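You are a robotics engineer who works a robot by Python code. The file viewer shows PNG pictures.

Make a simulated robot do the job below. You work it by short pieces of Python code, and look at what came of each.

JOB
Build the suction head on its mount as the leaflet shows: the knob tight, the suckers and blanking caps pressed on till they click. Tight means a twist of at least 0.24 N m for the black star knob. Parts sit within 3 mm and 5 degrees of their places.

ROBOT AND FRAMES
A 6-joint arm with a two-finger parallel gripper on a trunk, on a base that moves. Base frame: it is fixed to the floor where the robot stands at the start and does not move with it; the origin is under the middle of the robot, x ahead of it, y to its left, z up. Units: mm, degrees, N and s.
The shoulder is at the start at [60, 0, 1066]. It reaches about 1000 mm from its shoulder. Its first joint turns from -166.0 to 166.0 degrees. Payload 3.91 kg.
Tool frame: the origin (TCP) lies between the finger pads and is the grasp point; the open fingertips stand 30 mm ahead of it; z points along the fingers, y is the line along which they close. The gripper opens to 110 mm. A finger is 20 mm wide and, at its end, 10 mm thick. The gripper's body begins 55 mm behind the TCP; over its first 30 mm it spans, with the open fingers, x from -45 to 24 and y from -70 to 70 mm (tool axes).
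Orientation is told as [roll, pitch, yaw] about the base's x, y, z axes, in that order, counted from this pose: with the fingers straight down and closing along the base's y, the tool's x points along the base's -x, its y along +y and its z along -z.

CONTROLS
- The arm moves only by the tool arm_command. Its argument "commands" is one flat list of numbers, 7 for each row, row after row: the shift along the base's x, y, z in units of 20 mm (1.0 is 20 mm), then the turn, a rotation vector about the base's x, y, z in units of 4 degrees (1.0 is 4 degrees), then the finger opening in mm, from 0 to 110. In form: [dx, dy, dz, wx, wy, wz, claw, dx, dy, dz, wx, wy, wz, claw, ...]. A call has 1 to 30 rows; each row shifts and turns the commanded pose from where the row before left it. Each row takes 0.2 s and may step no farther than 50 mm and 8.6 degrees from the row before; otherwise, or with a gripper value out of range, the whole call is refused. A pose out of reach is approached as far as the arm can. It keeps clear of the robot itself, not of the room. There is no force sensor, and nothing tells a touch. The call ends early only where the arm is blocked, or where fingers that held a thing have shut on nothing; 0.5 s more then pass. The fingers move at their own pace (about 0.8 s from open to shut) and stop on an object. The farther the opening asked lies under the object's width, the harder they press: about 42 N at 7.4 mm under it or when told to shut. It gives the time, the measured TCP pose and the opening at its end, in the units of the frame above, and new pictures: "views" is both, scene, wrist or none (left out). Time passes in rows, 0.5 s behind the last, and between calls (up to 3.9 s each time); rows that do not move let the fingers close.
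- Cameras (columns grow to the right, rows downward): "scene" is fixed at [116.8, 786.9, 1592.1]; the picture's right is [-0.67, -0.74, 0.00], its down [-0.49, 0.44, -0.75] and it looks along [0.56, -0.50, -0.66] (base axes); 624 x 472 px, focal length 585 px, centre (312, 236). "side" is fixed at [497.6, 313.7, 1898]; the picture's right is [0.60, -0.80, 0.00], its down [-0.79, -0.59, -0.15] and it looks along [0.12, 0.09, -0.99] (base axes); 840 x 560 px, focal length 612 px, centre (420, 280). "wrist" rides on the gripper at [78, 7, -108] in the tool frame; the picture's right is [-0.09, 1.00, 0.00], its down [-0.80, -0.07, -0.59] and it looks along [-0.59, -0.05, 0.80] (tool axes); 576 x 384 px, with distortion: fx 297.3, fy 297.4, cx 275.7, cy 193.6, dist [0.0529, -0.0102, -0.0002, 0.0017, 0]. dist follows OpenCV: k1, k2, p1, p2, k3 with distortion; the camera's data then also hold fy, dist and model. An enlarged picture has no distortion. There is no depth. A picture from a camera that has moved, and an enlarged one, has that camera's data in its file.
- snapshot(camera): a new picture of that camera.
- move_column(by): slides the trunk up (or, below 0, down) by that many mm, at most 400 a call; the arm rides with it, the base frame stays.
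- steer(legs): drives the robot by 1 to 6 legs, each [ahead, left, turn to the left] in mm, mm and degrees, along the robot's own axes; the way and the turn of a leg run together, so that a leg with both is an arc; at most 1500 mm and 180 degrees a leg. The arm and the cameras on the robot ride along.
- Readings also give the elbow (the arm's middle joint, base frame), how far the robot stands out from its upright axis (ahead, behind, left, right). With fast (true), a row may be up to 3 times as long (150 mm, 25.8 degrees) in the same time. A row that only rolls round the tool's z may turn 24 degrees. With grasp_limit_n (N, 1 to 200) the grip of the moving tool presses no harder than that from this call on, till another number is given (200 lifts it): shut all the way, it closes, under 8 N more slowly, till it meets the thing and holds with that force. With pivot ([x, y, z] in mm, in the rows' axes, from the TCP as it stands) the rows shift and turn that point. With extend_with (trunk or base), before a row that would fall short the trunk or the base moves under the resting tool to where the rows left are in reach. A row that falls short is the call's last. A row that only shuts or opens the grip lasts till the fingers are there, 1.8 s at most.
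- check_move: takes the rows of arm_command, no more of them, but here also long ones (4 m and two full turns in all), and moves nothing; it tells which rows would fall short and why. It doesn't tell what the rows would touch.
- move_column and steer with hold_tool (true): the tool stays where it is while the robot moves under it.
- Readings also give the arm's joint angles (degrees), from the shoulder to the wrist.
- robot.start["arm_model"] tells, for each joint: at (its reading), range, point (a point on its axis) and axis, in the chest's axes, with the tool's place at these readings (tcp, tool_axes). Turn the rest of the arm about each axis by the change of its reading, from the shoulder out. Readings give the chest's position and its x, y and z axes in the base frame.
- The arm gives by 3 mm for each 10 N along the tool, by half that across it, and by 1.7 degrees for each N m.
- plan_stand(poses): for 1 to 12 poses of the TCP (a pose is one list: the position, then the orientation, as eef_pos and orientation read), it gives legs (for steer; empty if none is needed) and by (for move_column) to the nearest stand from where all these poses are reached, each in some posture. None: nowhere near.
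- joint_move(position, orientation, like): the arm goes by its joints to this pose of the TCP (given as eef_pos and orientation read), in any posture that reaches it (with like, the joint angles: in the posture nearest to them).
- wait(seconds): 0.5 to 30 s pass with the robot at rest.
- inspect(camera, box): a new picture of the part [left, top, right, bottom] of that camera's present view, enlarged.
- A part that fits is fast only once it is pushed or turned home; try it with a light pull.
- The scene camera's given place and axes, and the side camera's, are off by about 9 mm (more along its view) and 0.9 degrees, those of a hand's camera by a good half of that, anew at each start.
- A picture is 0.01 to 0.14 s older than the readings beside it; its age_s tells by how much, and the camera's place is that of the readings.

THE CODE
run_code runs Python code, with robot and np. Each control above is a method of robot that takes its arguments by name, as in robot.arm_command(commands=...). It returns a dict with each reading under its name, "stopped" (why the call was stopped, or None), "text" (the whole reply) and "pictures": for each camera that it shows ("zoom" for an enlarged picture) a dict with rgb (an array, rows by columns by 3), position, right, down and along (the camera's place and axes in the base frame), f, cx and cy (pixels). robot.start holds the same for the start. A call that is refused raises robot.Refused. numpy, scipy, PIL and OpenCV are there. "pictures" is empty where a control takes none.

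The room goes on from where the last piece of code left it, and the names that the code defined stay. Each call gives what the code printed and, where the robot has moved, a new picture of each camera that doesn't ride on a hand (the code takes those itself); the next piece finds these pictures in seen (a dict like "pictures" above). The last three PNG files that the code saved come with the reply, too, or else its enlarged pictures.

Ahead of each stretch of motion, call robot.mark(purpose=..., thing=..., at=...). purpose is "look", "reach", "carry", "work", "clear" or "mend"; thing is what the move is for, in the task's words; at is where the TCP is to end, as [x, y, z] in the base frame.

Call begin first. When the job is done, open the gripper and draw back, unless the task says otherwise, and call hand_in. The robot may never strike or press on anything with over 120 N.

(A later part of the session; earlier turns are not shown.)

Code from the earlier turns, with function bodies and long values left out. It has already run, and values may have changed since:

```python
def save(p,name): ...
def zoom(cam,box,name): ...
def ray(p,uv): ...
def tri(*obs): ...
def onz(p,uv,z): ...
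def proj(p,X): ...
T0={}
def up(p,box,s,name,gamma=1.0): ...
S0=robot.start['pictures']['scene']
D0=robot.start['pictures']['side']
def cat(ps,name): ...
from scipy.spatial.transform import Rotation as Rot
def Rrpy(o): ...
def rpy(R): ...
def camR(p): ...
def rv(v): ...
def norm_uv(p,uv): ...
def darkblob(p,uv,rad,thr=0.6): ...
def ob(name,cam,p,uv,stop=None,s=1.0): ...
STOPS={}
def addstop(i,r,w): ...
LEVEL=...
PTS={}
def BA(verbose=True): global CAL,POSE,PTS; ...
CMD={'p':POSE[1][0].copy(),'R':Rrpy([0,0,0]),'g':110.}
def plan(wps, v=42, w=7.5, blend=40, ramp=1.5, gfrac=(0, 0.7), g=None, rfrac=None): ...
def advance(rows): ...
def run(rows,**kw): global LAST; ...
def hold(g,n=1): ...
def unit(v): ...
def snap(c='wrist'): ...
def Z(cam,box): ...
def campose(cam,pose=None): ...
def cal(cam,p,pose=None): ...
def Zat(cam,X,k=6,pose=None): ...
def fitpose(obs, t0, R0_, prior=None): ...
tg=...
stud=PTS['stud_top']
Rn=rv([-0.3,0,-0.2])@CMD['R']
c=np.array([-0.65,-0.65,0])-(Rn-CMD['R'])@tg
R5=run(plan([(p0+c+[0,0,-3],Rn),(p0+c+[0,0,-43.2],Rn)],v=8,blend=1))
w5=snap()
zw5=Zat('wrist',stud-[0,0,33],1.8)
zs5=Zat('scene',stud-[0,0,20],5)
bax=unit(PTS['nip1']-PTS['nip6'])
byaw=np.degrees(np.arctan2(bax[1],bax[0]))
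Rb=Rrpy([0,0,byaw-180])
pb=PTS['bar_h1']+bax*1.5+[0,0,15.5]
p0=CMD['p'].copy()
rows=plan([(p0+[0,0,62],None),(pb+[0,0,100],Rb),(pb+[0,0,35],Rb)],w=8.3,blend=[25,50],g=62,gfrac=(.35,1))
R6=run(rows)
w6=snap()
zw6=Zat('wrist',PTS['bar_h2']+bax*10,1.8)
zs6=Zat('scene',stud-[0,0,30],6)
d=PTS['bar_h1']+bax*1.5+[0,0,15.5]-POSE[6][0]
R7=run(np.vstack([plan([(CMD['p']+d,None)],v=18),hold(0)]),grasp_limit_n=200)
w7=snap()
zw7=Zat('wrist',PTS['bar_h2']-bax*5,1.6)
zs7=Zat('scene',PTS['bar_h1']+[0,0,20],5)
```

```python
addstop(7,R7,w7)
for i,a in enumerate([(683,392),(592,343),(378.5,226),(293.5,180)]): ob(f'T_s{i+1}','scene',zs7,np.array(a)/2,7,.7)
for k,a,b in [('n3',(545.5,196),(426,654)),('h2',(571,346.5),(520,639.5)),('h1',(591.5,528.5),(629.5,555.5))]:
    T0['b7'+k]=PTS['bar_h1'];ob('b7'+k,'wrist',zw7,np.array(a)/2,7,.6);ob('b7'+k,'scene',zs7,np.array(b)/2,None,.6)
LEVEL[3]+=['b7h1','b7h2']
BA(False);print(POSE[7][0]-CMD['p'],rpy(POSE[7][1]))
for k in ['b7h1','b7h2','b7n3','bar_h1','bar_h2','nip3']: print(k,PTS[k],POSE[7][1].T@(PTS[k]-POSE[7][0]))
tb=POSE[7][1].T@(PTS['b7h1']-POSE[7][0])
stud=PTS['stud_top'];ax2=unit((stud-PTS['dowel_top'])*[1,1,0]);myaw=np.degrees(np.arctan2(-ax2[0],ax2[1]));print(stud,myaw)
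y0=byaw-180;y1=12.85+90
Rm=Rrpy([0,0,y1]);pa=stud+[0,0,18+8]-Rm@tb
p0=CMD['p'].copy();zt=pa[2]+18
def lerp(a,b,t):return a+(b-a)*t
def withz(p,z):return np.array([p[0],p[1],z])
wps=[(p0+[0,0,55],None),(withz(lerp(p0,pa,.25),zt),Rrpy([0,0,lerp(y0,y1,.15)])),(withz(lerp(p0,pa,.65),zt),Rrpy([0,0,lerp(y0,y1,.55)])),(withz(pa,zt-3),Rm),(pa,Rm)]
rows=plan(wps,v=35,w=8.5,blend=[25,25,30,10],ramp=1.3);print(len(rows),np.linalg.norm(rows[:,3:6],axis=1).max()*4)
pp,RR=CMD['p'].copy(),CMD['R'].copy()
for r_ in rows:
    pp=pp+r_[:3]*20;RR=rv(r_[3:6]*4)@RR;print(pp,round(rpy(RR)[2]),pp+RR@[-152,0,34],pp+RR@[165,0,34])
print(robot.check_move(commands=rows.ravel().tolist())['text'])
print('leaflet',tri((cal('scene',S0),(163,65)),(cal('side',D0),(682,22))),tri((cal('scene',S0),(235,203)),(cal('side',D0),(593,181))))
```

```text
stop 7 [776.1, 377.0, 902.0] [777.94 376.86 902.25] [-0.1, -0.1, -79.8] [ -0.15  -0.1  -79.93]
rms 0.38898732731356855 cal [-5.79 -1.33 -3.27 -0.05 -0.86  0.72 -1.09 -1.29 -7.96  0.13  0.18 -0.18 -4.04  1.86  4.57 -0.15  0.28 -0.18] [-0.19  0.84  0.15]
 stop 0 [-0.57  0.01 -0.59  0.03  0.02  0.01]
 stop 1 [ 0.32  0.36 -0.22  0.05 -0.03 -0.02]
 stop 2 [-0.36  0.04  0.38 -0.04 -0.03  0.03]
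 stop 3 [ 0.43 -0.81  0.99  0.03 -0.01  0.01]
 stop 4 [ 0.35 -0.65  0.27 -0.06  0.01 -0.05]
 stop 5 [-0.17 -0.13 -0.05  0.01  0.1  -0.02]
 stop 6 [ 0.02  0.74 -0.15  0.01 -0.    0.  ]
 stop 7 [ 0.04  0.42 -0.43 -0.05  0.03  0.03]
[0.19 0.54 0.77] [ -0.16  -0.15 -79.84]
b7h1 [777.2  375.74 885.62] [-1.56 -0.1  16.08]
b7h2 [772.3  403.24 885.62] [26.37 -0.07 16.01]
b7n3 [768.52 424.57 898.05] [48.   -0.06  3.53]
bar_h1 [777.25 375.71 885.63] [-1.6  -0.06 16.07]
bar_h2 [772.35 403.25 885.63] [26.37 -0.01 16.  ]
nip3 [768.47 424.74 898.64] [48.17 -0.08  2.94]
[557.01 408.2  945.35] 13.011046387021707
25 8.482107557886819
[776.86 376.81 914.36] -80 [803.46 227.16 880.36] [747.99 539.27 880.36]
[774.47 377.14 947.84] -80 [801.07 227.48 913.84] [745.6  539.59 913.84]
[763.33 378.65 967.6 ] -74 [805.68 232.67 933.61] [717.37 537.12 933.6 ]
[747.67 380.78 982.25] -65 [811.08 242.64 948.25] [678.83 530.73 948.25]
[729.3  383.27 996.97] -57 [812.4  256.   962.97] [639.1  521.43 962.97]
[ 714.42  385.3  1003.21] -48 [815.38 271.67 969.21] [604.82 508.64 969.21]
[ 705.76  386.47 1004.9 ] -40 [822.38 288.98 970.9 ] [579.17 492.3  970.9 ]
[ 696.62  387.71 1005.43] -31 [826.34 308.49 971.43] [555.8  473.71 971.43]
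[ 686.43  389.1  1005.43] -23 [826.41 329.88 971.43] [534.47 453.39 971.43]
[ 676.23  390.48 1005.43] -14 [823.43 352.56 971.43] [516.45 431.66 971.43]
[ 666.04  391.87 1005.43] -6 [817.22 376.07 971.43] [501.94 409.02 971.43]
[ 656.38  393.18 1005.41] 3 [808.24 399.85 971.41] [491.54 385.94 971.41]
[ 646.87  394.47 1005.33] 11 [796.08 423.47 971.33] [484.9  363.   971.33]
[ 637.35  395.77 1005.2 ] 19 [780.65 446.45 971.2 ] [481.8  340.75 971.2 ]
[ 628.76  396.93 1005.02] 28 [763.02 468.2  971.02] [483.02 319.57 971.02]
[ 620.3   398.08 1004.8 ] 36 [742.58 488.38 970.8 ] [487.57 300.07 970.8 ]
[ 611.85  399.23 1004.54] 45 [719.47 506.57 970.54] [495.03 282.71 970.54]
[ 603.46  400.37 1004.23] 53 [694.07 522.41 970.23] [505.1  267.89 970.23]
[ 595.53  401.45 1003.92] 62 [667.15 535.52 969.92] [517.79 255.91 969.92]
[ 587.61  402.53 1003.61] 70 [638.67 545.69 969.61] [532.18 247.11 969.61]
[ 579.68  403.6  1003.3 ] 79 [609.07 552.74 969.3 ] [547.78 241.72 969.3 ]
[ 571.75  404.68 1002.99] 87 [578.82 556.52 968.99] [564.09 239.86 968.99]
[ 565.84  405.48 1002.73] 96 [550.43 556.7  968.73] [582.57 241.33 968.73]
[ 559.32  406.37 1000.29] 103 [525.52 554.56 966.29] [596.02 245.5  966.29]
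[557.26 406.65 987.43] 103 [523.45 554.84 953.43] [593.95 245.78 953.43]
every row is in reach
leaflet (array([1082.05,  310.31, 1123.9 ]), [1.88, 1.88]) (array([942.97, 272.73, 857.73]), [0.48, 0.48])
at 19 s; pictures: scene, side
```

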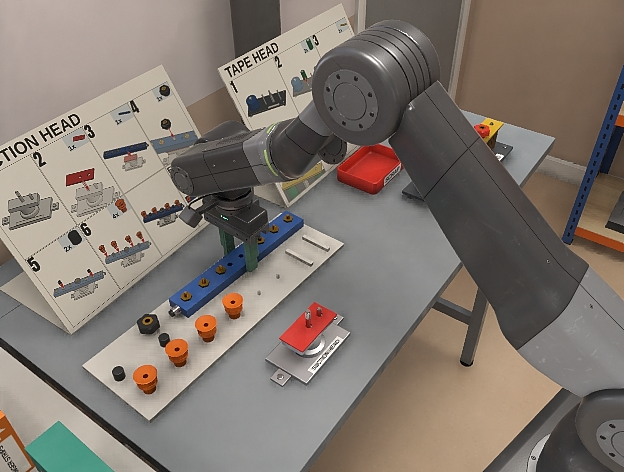

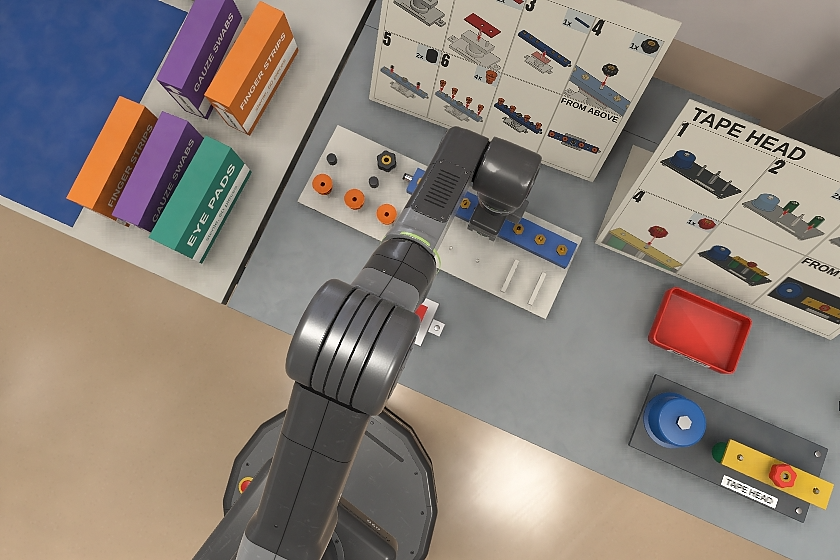

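```python
robot.mark(purpose='carry',thing='blue bar',at=(pa-[0,0,41]).round(1).tolist())
R8=run(rows)
w8=snap();up(w8,(0,0,576,384),1.5,'a.png')
zw8=Zat('wrist',CMD['p']+CMD['R']@[21,0,16],1.6);up(zw8,(0,0,576,384),2,'b.png')
zs8=Zat('scene',stud+[0,0,5],4);up(zs8,(0,0,624,472),2,'c.png')
```

```text
25 rows t 24.4 cmd [557.26 406.65 987.43] [  0.     0.   102.85] read [558.6, 407.9, 987.1] [0.1, 0.1, 102.6] w 43.9 J [-22.9, 31.1, 0.0, 98.4, -0.2, 50.5, -79.5] trunk [-481.0, 59.0] stopped None
at 24 s; pictures: scene, side, a.png, b.png, c.png
```

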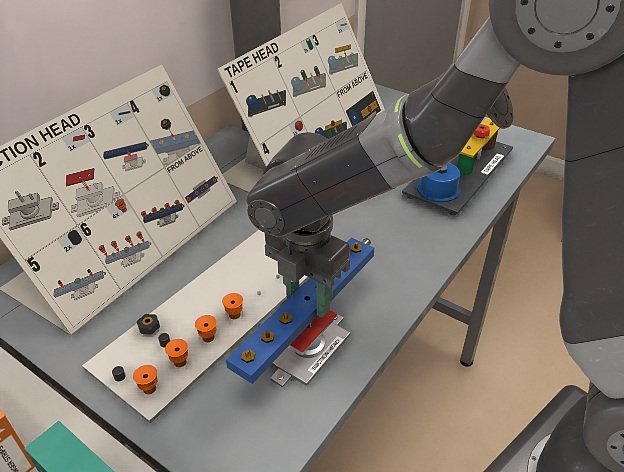

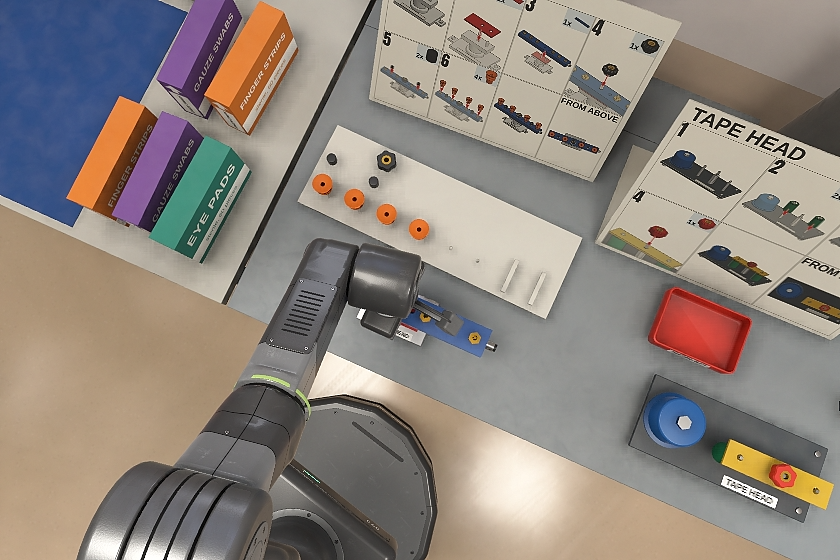

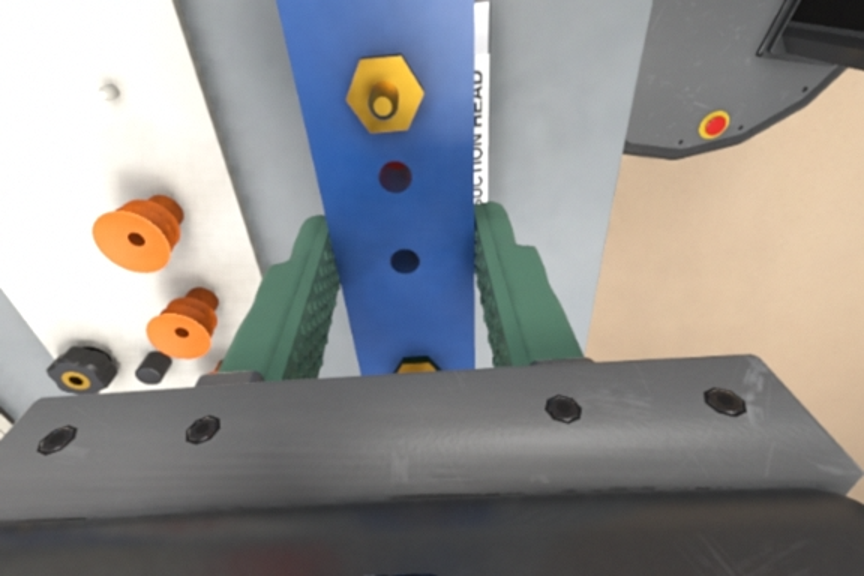

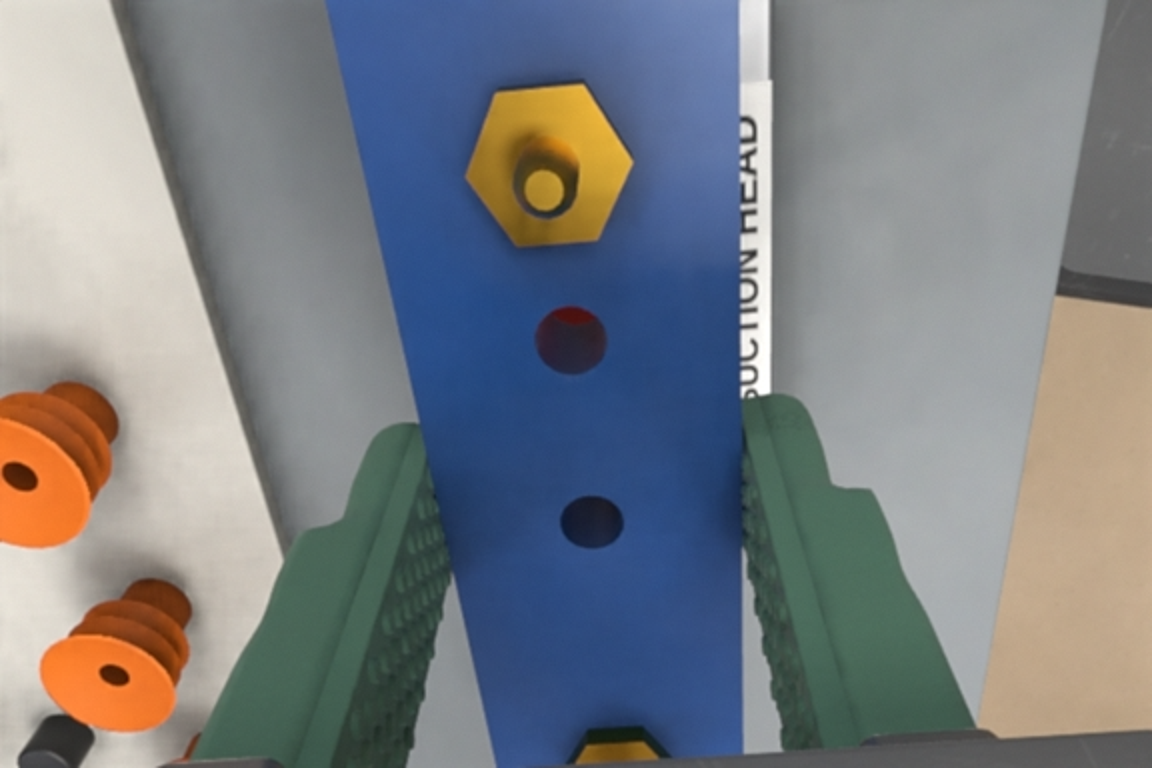

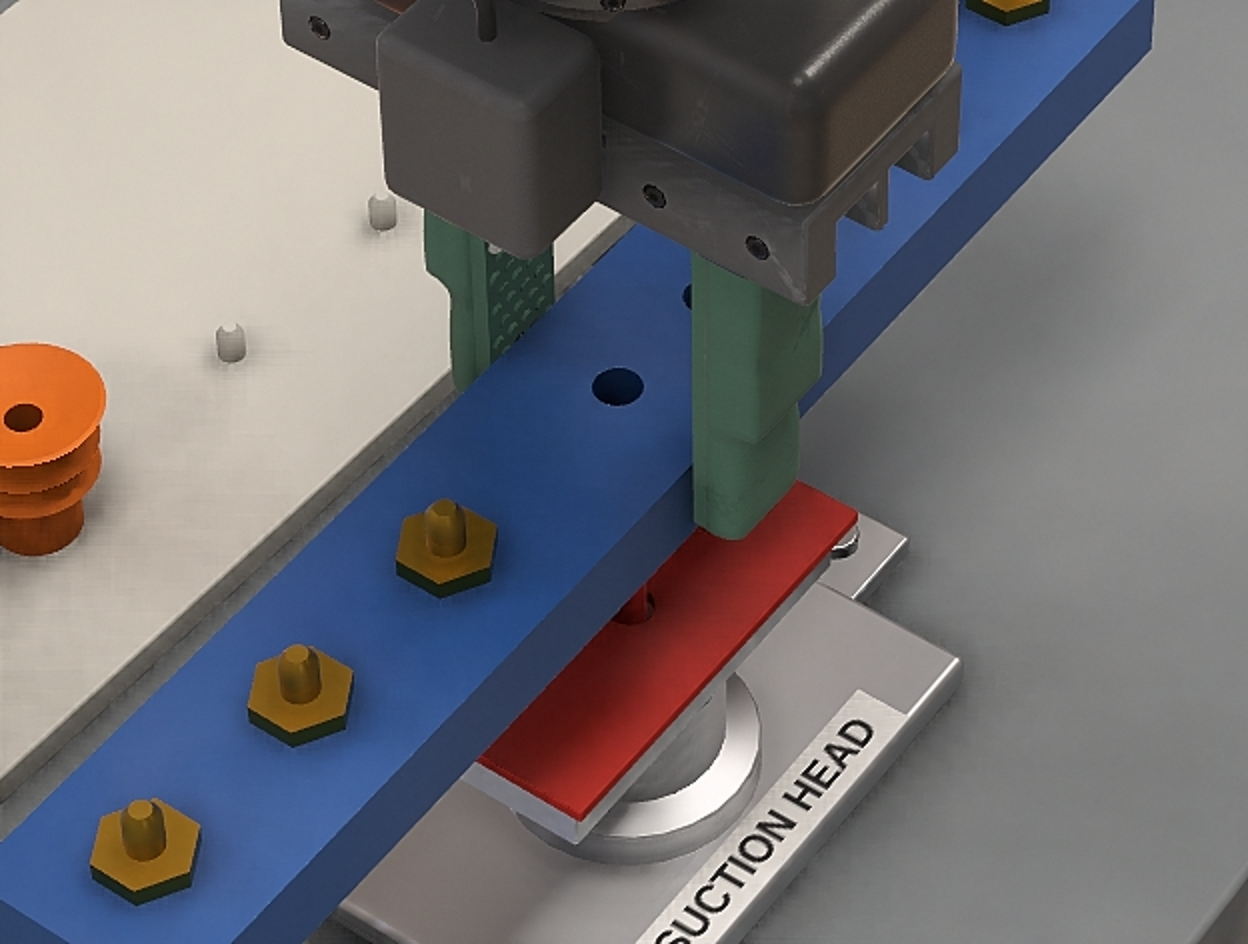

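```python
e1=CMD['p']+CMD['R']@[125,0,10];e2=CMD['p']+CMD['R']@[-105,0,16]
zd8=Zat('side',e1-[0,-30,0],6);up(zd8,(0,0,840,560),1.5,'a.png')
zs8a=Zat('scene',e1,6);up(zs8a,(156,118,468,354),3,'b.png')
zs8b=Zat('scene',e2,6);up(zs8b,(0,0,624,472),2,'c.png')
```

```text
at 24 s; pictures: a.png, b.png, c.png
```

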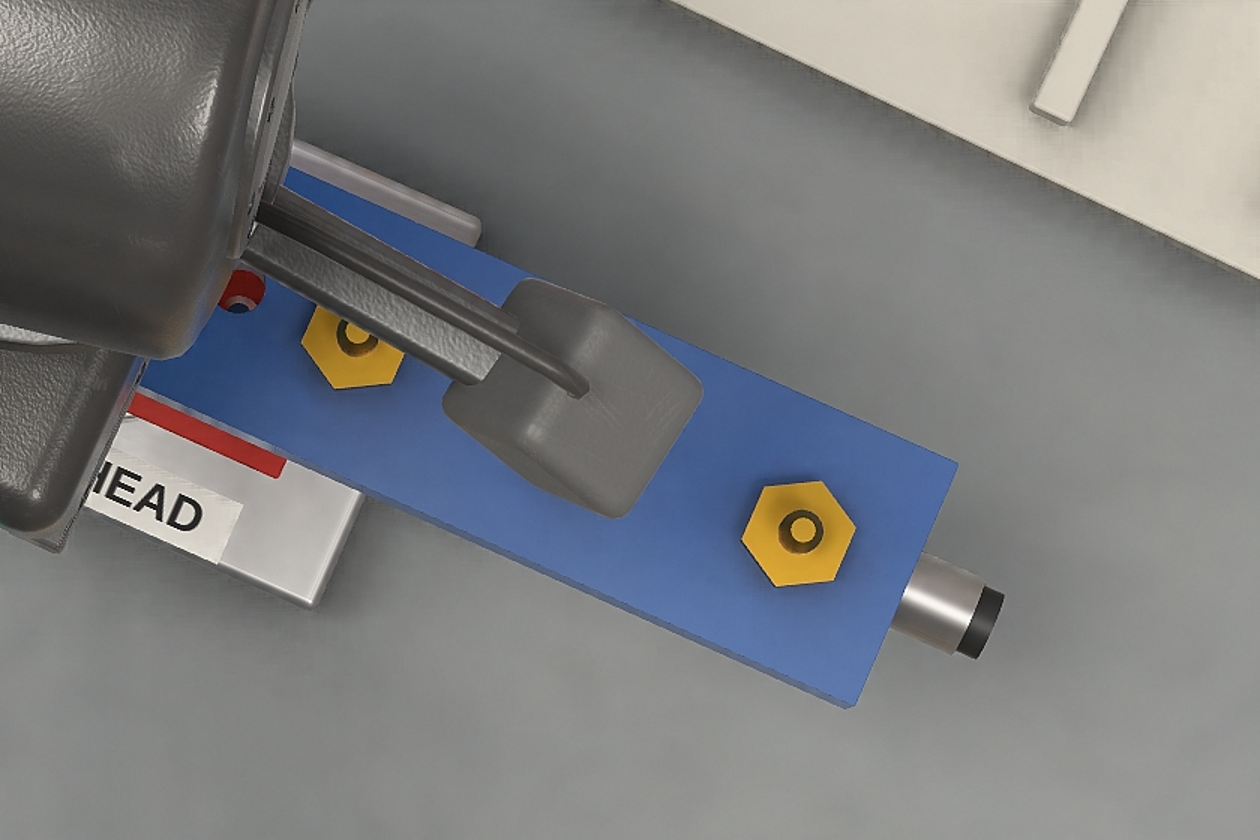

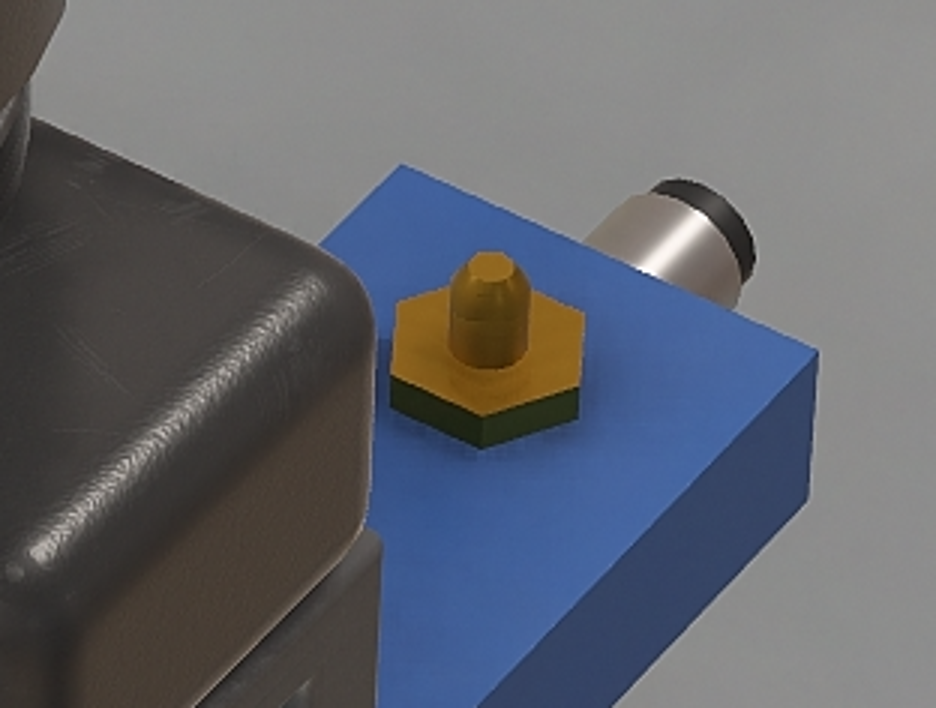

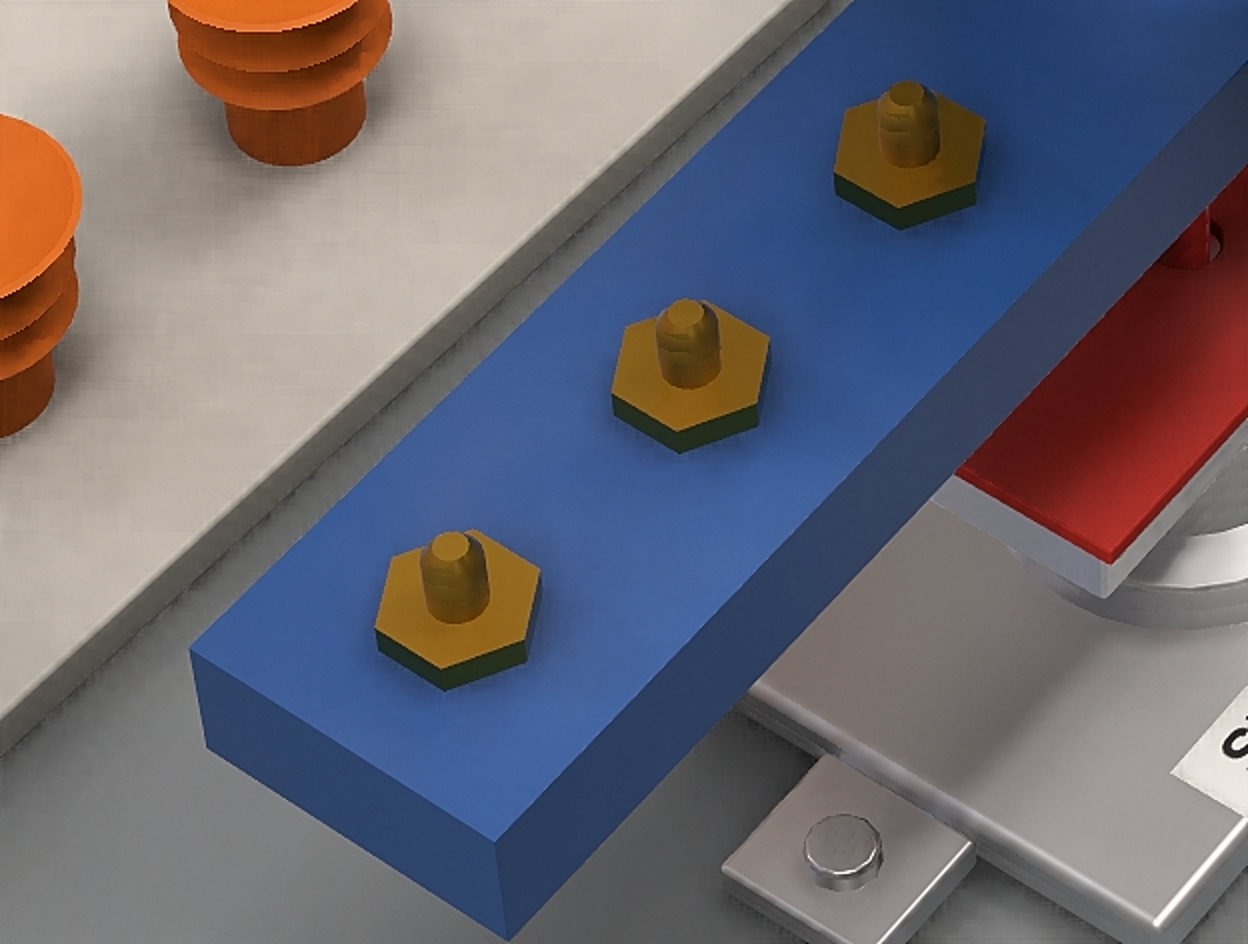

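```python
bax=unit(PTS['nip1']-PTS['nip6']);Rbar0=Rot.from_euler('z',np.arctan2(bax[1],bax[0])).as_matrix()
BM={k:Rbar0.T@(PTS[k]-PTS['bar_h1']) for k in ['nip%d'%i for i in range(1,7)]+['bar_c1','bar_c2','bar_c3','bar_c4','bar_h1','bar_h2','bar_c2b']}
for k in BM: print(k,BM[k])
qs,qa,qb,qd=cal('scene',zs8),cal('scene',zs8a),cal('scene',zs8b),cal('side',zd8)
o=[(qs,BM['bar_h1'],np.array((618,387))/2)]
o+=[(qa,BM[k],np.array(a)/3+[156,118]) for k,a in [('nip1',(491.5,266.5)),('bar_c2',(402,164)),('bar_c1',(820,351))]]
o+=[(qb,BM[k],np.array(a)/2) for k,a in [('nip6',(450,547)),('nip5',(686,312.5)),('nip4',(908,93)),('bar_c3',(190,650)),('bar_c4',(496,841))]]
o+=[(qd,BM[k],np.array(a)/1.5) for k,a in [('nip1',(803,529.5)),('bar_c2',(958,464)),('bar_c1',(855,706)),('nip3',(358,332.5))]]
t8,Rb8=fitpose(o,stud+[0,0,26],Rot.from_euler('z',-77,degrees=True).as_matrix())
print(t8,Rot.from_matrix(Rb8).as_euler('xyz',degrees=True),np.degrees(Rot.from_matrix(Rb8@rv([0,0,77.1])).as_rotvec()))
print(t8+Rb8@[0,0,-18]-PTS['stud_top'],t8+Rb8@[27.95,0,-18]-PTS['dowel_top'])
```

```text
nip1 [129.56   0.01  13.01]
nip2 [89.9   0.06 13.01]
nip3 [49.81  0.08 13.  ]
nip4 [-49.72   0.01  12.99]
nip5 [-89.59  -0.05  13.  ]
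nip6 [-129.52    0.01   13.  ]
bar_c1 [149.62 -21.86  -0.02]
bar_c2 [149.42  22.11  -0.02]
bar_c3 [-149.21   21.86   -0.02]
bar_c4 [-149.28  -21.86    0.  ]
bar_h1 [0. 0. 0.]
bar_h2 [27.98  0.01 -0.  ]
bar_c2b [149.66  21.88 -17.85]
 fit res [ 0.2  0.3  0.3  0.4 -0.   0.2  0.6 -0.6  0.4  0.   0.2  0.5 -0.6  0.5  0.9 -1.1 -0.3 -0.1 -0.5  0.2  0.3 -0.6 -0.2  0.3 -0.1 -1.5]
[558.07 408.27 971.03] [ -0.56  -0.44 -77.62] [-0.55  0.45 -0.52]
[ 0.92 -0.1   7.69] [ 0.64 -0.26 27.04]
at 24 s; pictures: none, as the robot has not moved
```

```python
addstop(8,R8,w8);S8=STOPS.pop(8)
Rbt=POSE[7][1].T@Rbar0
Rp=S8[1]@Rbt;print(np.degrees(Rot.from_matrix(Rp@rv([0,0,77.1])).as_rotvec()))
t8,Rb8=fitpose(o,stud+[0,0,26],Rp,prior=[50,50,50,.25,.25,.25])
er=np.degrees(Rot.from_matrix(Rb8@rv([0,0,77.1])).as_rotvec());print(t8,er)
print(t8+Rb8@[0,0,-18]-PTS['stud_top'],t8+Rb8@[27.95,0,-18]-PTS['dowel_top'], t8-S8[1]@tb-CMD['p'])
print(np.mean([PTS['pad_'+k] for k in 'abcd'],0),PTS['stud_top'])
```

```text
stop 8 [558.6, 407.9, 987.1] [558.35 406.74 987.47] [0.1, 0.1, 102.6] [  0.07   0.22 102.4 ]
[-0.35  0.17 -0.5 ]
 fit res [ 0.1  0.3  0.4  0.4 -0.1 -0.   0.5 -0.4  0.5  0.   0.3  0.6 -0.5  0.6  0.8 -1.4 -0.3  0.  -0.5  0.3  0.3 -0.7 -0.2  0.2 -0.1 -1.4]
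[558.08 408.28 971.04] [-0.5   0.24 -0.52]
[ 1.   -0.07  7.69] [ 0.73 -0.24 27.04] [ 1.08  0.13 -0.31]
[556.96 408.22 909.01] [557.01 408.2  945.35]
at 24 s; pictures: none, as the robot has not moved
```

```python
p0=CMD['p'].copy();Rn=rv([.42,-.2,.45])@CMD['R']
c=np.array([-0.95,0.03,0])-(Rn-CMD['R'])@(tb+[0,0,9])
R9=run(plan([(p0+c+[0,0,-3],Rn),(p0+c+[0,0,-41.8],Rn)],v=7,blend=1))
w9=snap()
zw9=Zat('wrist',CMD['p']+CMD['R']@[21,0,16],1.6);up(zw9,(0,0,576,384),2,'b.png')
zs9=Zat('scene',stud+[0,0,-15],4);up(zs9,(0,0,624,472),2,'c.png')
zd9=Zat('side',CMD['p']+CMD['R']@[95,0,10],6);up(zd9,(0,0,840,560),1.5,'a.png')
addstop(9,R9,w9)
```

```text
8 rows t 26.3 cmd [556.23 406.5  945.62] [ -0.29  -0.36 103.3 ] read [557.1, 407.4, 946.2] [-0.3, -0.1, 103.0] w 43.9 J [-22.9, 35.5, 0.0, 100.4, 0.2, 43.8, -80.2] trunk [-481.0, 59.0] stopped None
stop 9 [557.1, 407.4, 946.2] [557.16 407.03 945.84] [-0.3, -0.1, 103.0] [ -0.27  -0.05 103.01]
at 26 s; pictures: scene, side, b.png, c.png, a.png
```

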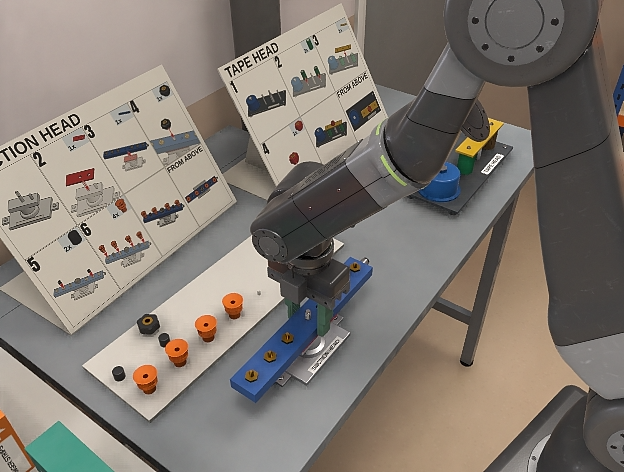

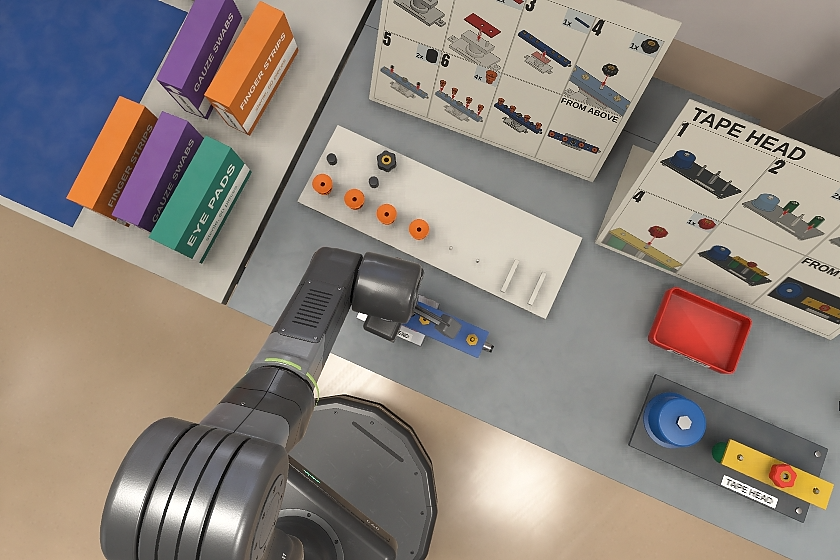

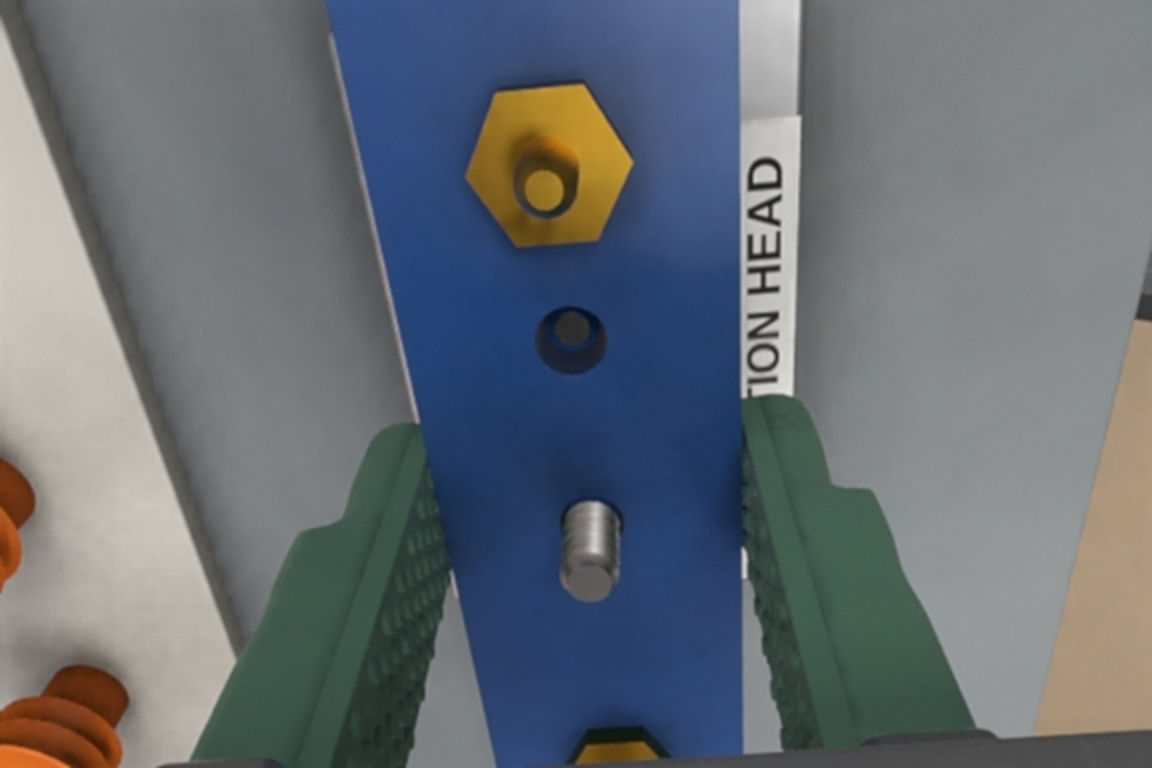

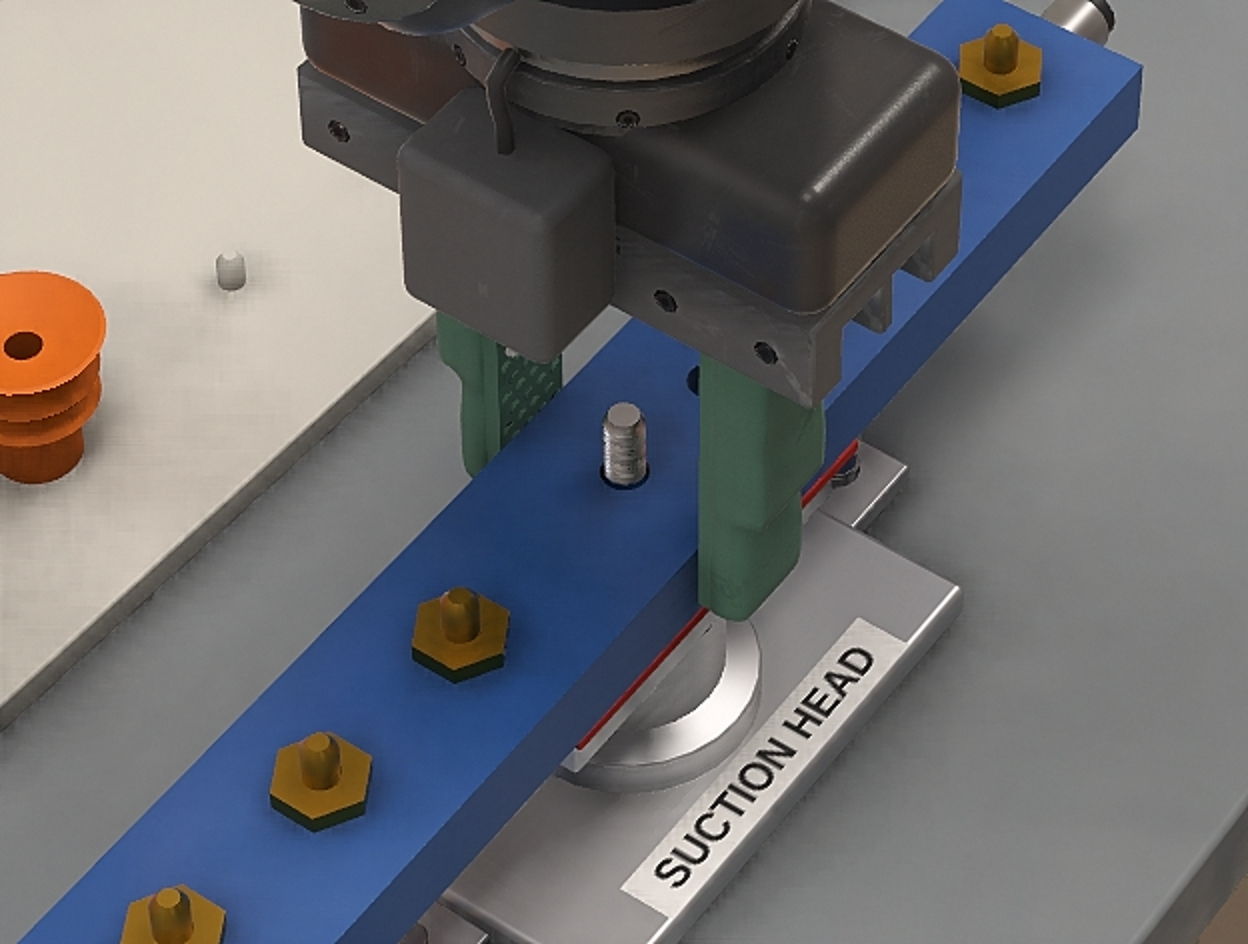

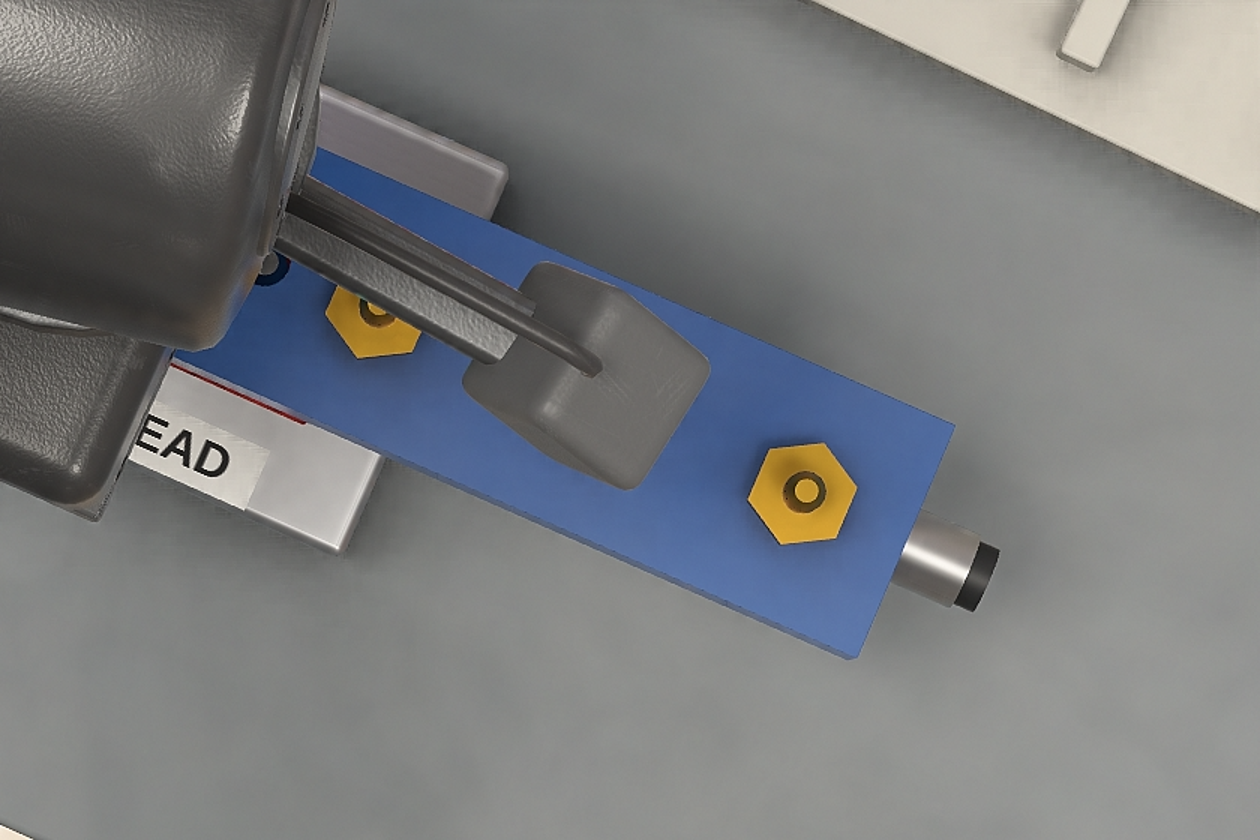

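```python
ob('stud_top','wrist',zw9,np.array((589.5,583))/2,9,.6);ob('dowel_top','wrist',zw9,np.array((571,327.5))/2,9,.6)
zdk=Zat('side',PTS['knob'],12);up(zdk,(140,0,700,560),1.5,'a.png')
zsk=Zat('scene',PTS['knob']-[0,0,8],12);up(zsk,(0,0,624,472),1.5,'b.png',.6)
zwk=Zat('wrist',PTS['knob']-[0,0,8],5);up(zwk,(0,0,576,384),1.5,'c.png',.6)
```

```text
at 26 s; pictures: a.png, b.png, c.png
```

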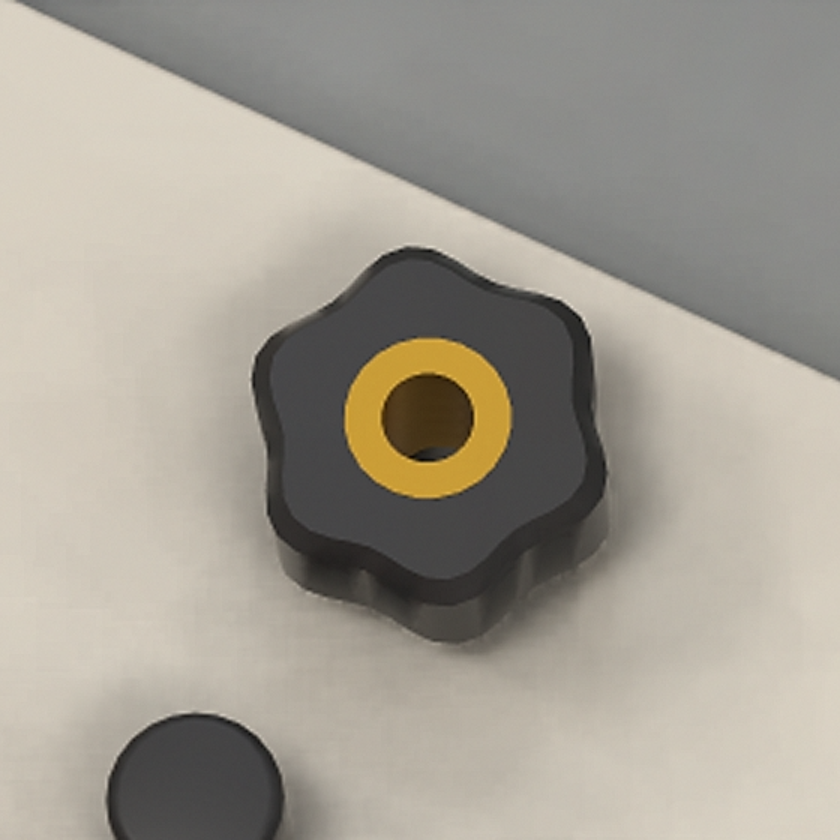

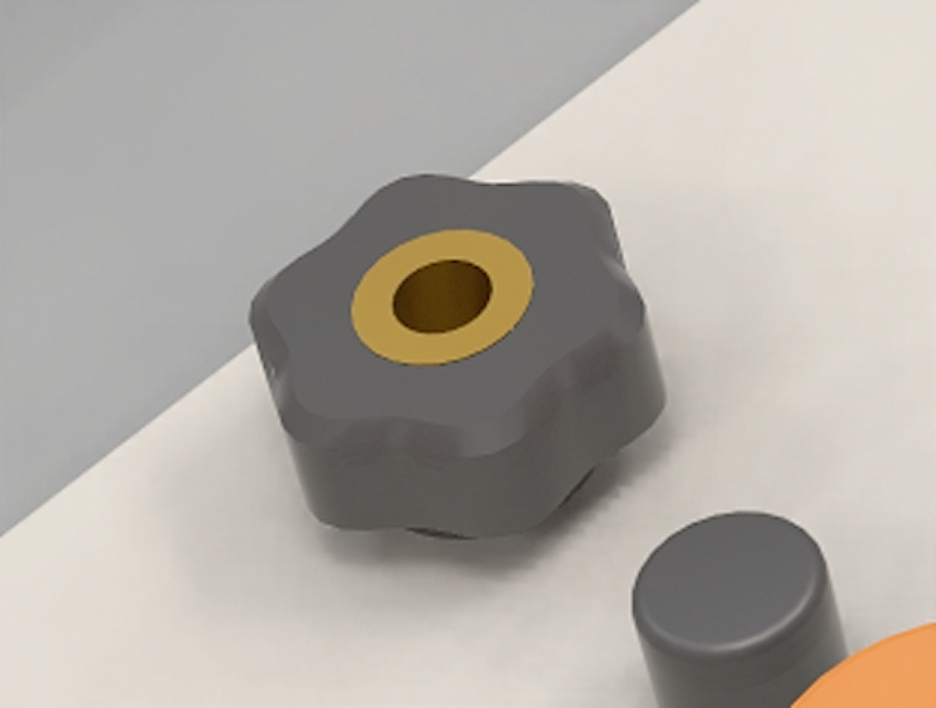

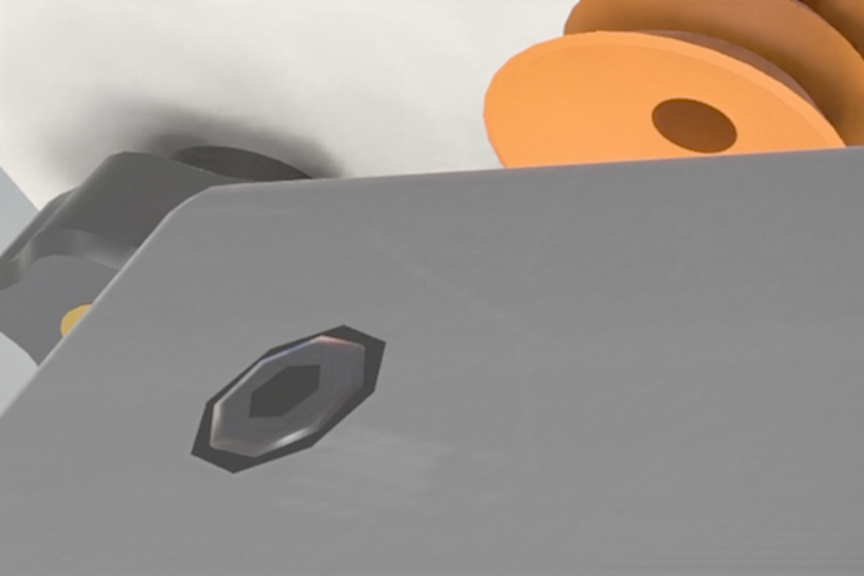

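```python
ob('knob','side',zdk,np.array((428,418))/1.5+[140,0],None,1);ob('knob','scene',zsk,np.array((442.5,297))/1.5,None,1)
BA(False);print(POSE[9][0]-CMD['p'])
kn=PTS['knob'];print(kn,PTS['cap2'],PTS['cap1'],PTS['bar_c2b'],PTS['stud_top'])
q=cal('side',zdk)
for a in [(412,246),(578,310),(605,484),(447,604),(277,538),(253,366)]:
    v=onz(q,np.array(a)/1.5+[140,0],kn[2]-2.5)-kn;an=np.degrees(np.arctan2(v[1],v[0]));print(v,np.hypot(*v[:2]),an,an%60)
print(np.linalg.norm(onz(q,np.array((382,418))/1.5+[140,0],kn[2])-onz(q,np.array((474,418))/1.5+[140,0],kn[2])))
```

```text
rms 0.38768859967152874 cal [-5.77 -1.34 -3.33 -0.05 -0.86  0.71 -1.29 -1.42 -7.94  0.14  0.17 -0.18 -4.02  1.86  4.57 -0.16  0.27 -0.18] [-0.27  0.79  0.09]
 stop 0 [-0.57  0.03 -0.6   0.03  0.02  0.01]
 stop 1 [ 0.31  0.4  -0.2   0.05 -0.03 -0.02]
 stop 2 [-0.35  0.07  0.41 -0.04 -0.03  0.03]
 stop 3 [ 0.45 -0.78  1.    0.03 -0.01  0.01]
 stop 4 [ 0.37 -0.61  0.29 -0.06  0.01 -0.05]
 stop 5 [-0.17 -0.08 -0.    0.01  0.1  -0.02]
 stop 6 [ 0.02  0.75 -0.14  0.01 -0.    0.  ]
 stop 7 [ 0.04  0.43 -0.39 -0.05  0.03  0.03]
 stop 9 [-0.04 -0.2  -0.14 -0.    0.   -0.01]
[0.86 0.52 0.26]
[750.61 577.56 887.96] [708.71 573.8  883.15] [698.57 657.04 883.14] [729.57 519.29 867.85] [556.97 408.25 945.44]
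[13.35 12.15 -2.5 ] 18.052432853070776 42.320417259774686 42.320417259774686
[17.69 -4.39 -2.5 ] 18.224781041206672 -13.951745189688834 46.048254810311164
[  5.42 -16.85  -2.5 ] 17.70408013266304 -72.16512009626477 47.83487990373523
[-12.98 -11.96  -2.5 ] 17.650823896223233 -137.35594118510292 42.64405881489708
[-17.4    4.94  -2.5 ] 18.090851456590933 164.1571318772372 44.15713187723719
[-5.19 17.1  -2.5 ] 17.866273084960334 106.89631300146515 46.896313001465145
8.728139027710599
at 26 s; pictures: none, as the robot has not moved
```

```python
Rk=Rrpy([0,0,165]);pk=kn+[0,0,15]
p0=CMD['p'].copy()
robot.mark(purpose='clear',thing='blue bar',at=p0.round(1).tolist())
run(hold(54))
rows=plan([(p0+[0,0,58],None),(pk+[0,0,90],Rk),(pk+[0,0,30],Rk)],w=8.3,blend=[20,45],g=54)
robot.mark(purpose='reach',thing='black star knob',at=pk.round(1).tolist())
R10=run(rows)
w10=snap()
zw10=Zat('wrist',kn,1.6);up(zw10,(0,0,576,384),2,'b.png')
zs10=Zat('scene',kn+[0,0,40],4.5);up(zs10,(0,0,624,472),2,'c.png')
addstop(10,R10,w10)
```

```text
1 rows t 27.4 cmd [556.23 406.5  945.62] [ -0.29  -0.36 103.3 ] read [557.0, 407.4, 945.7] [-0.1, -0.1, 103.4] w 53.9 J [-22.9, 35.6, 0.0, 100.4, 0.2, 43.8, -80.7] trunk [-481.0, 59.0] stopped None
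13 rows t 30.4 cmd [750.61 577.57 932.96] [  0.   0. 165.] read [749.7, 579.6, 931.3] [0.3, 0.0, 164.8] w 53.9 J [-30.0, 60.9, 0.0, 51.1, -0.2, 68.0, -134.7] trunk [-481.0, 59.0] stopped None
stop 10 [749.7, 579.6, 931.3] [750.28 579.6  932.8 ] [0.3, 0.0, 164.8] [  0.26  -0.05 164.82]
at 30 s; pictures: scene, side, b.png, c.png
```

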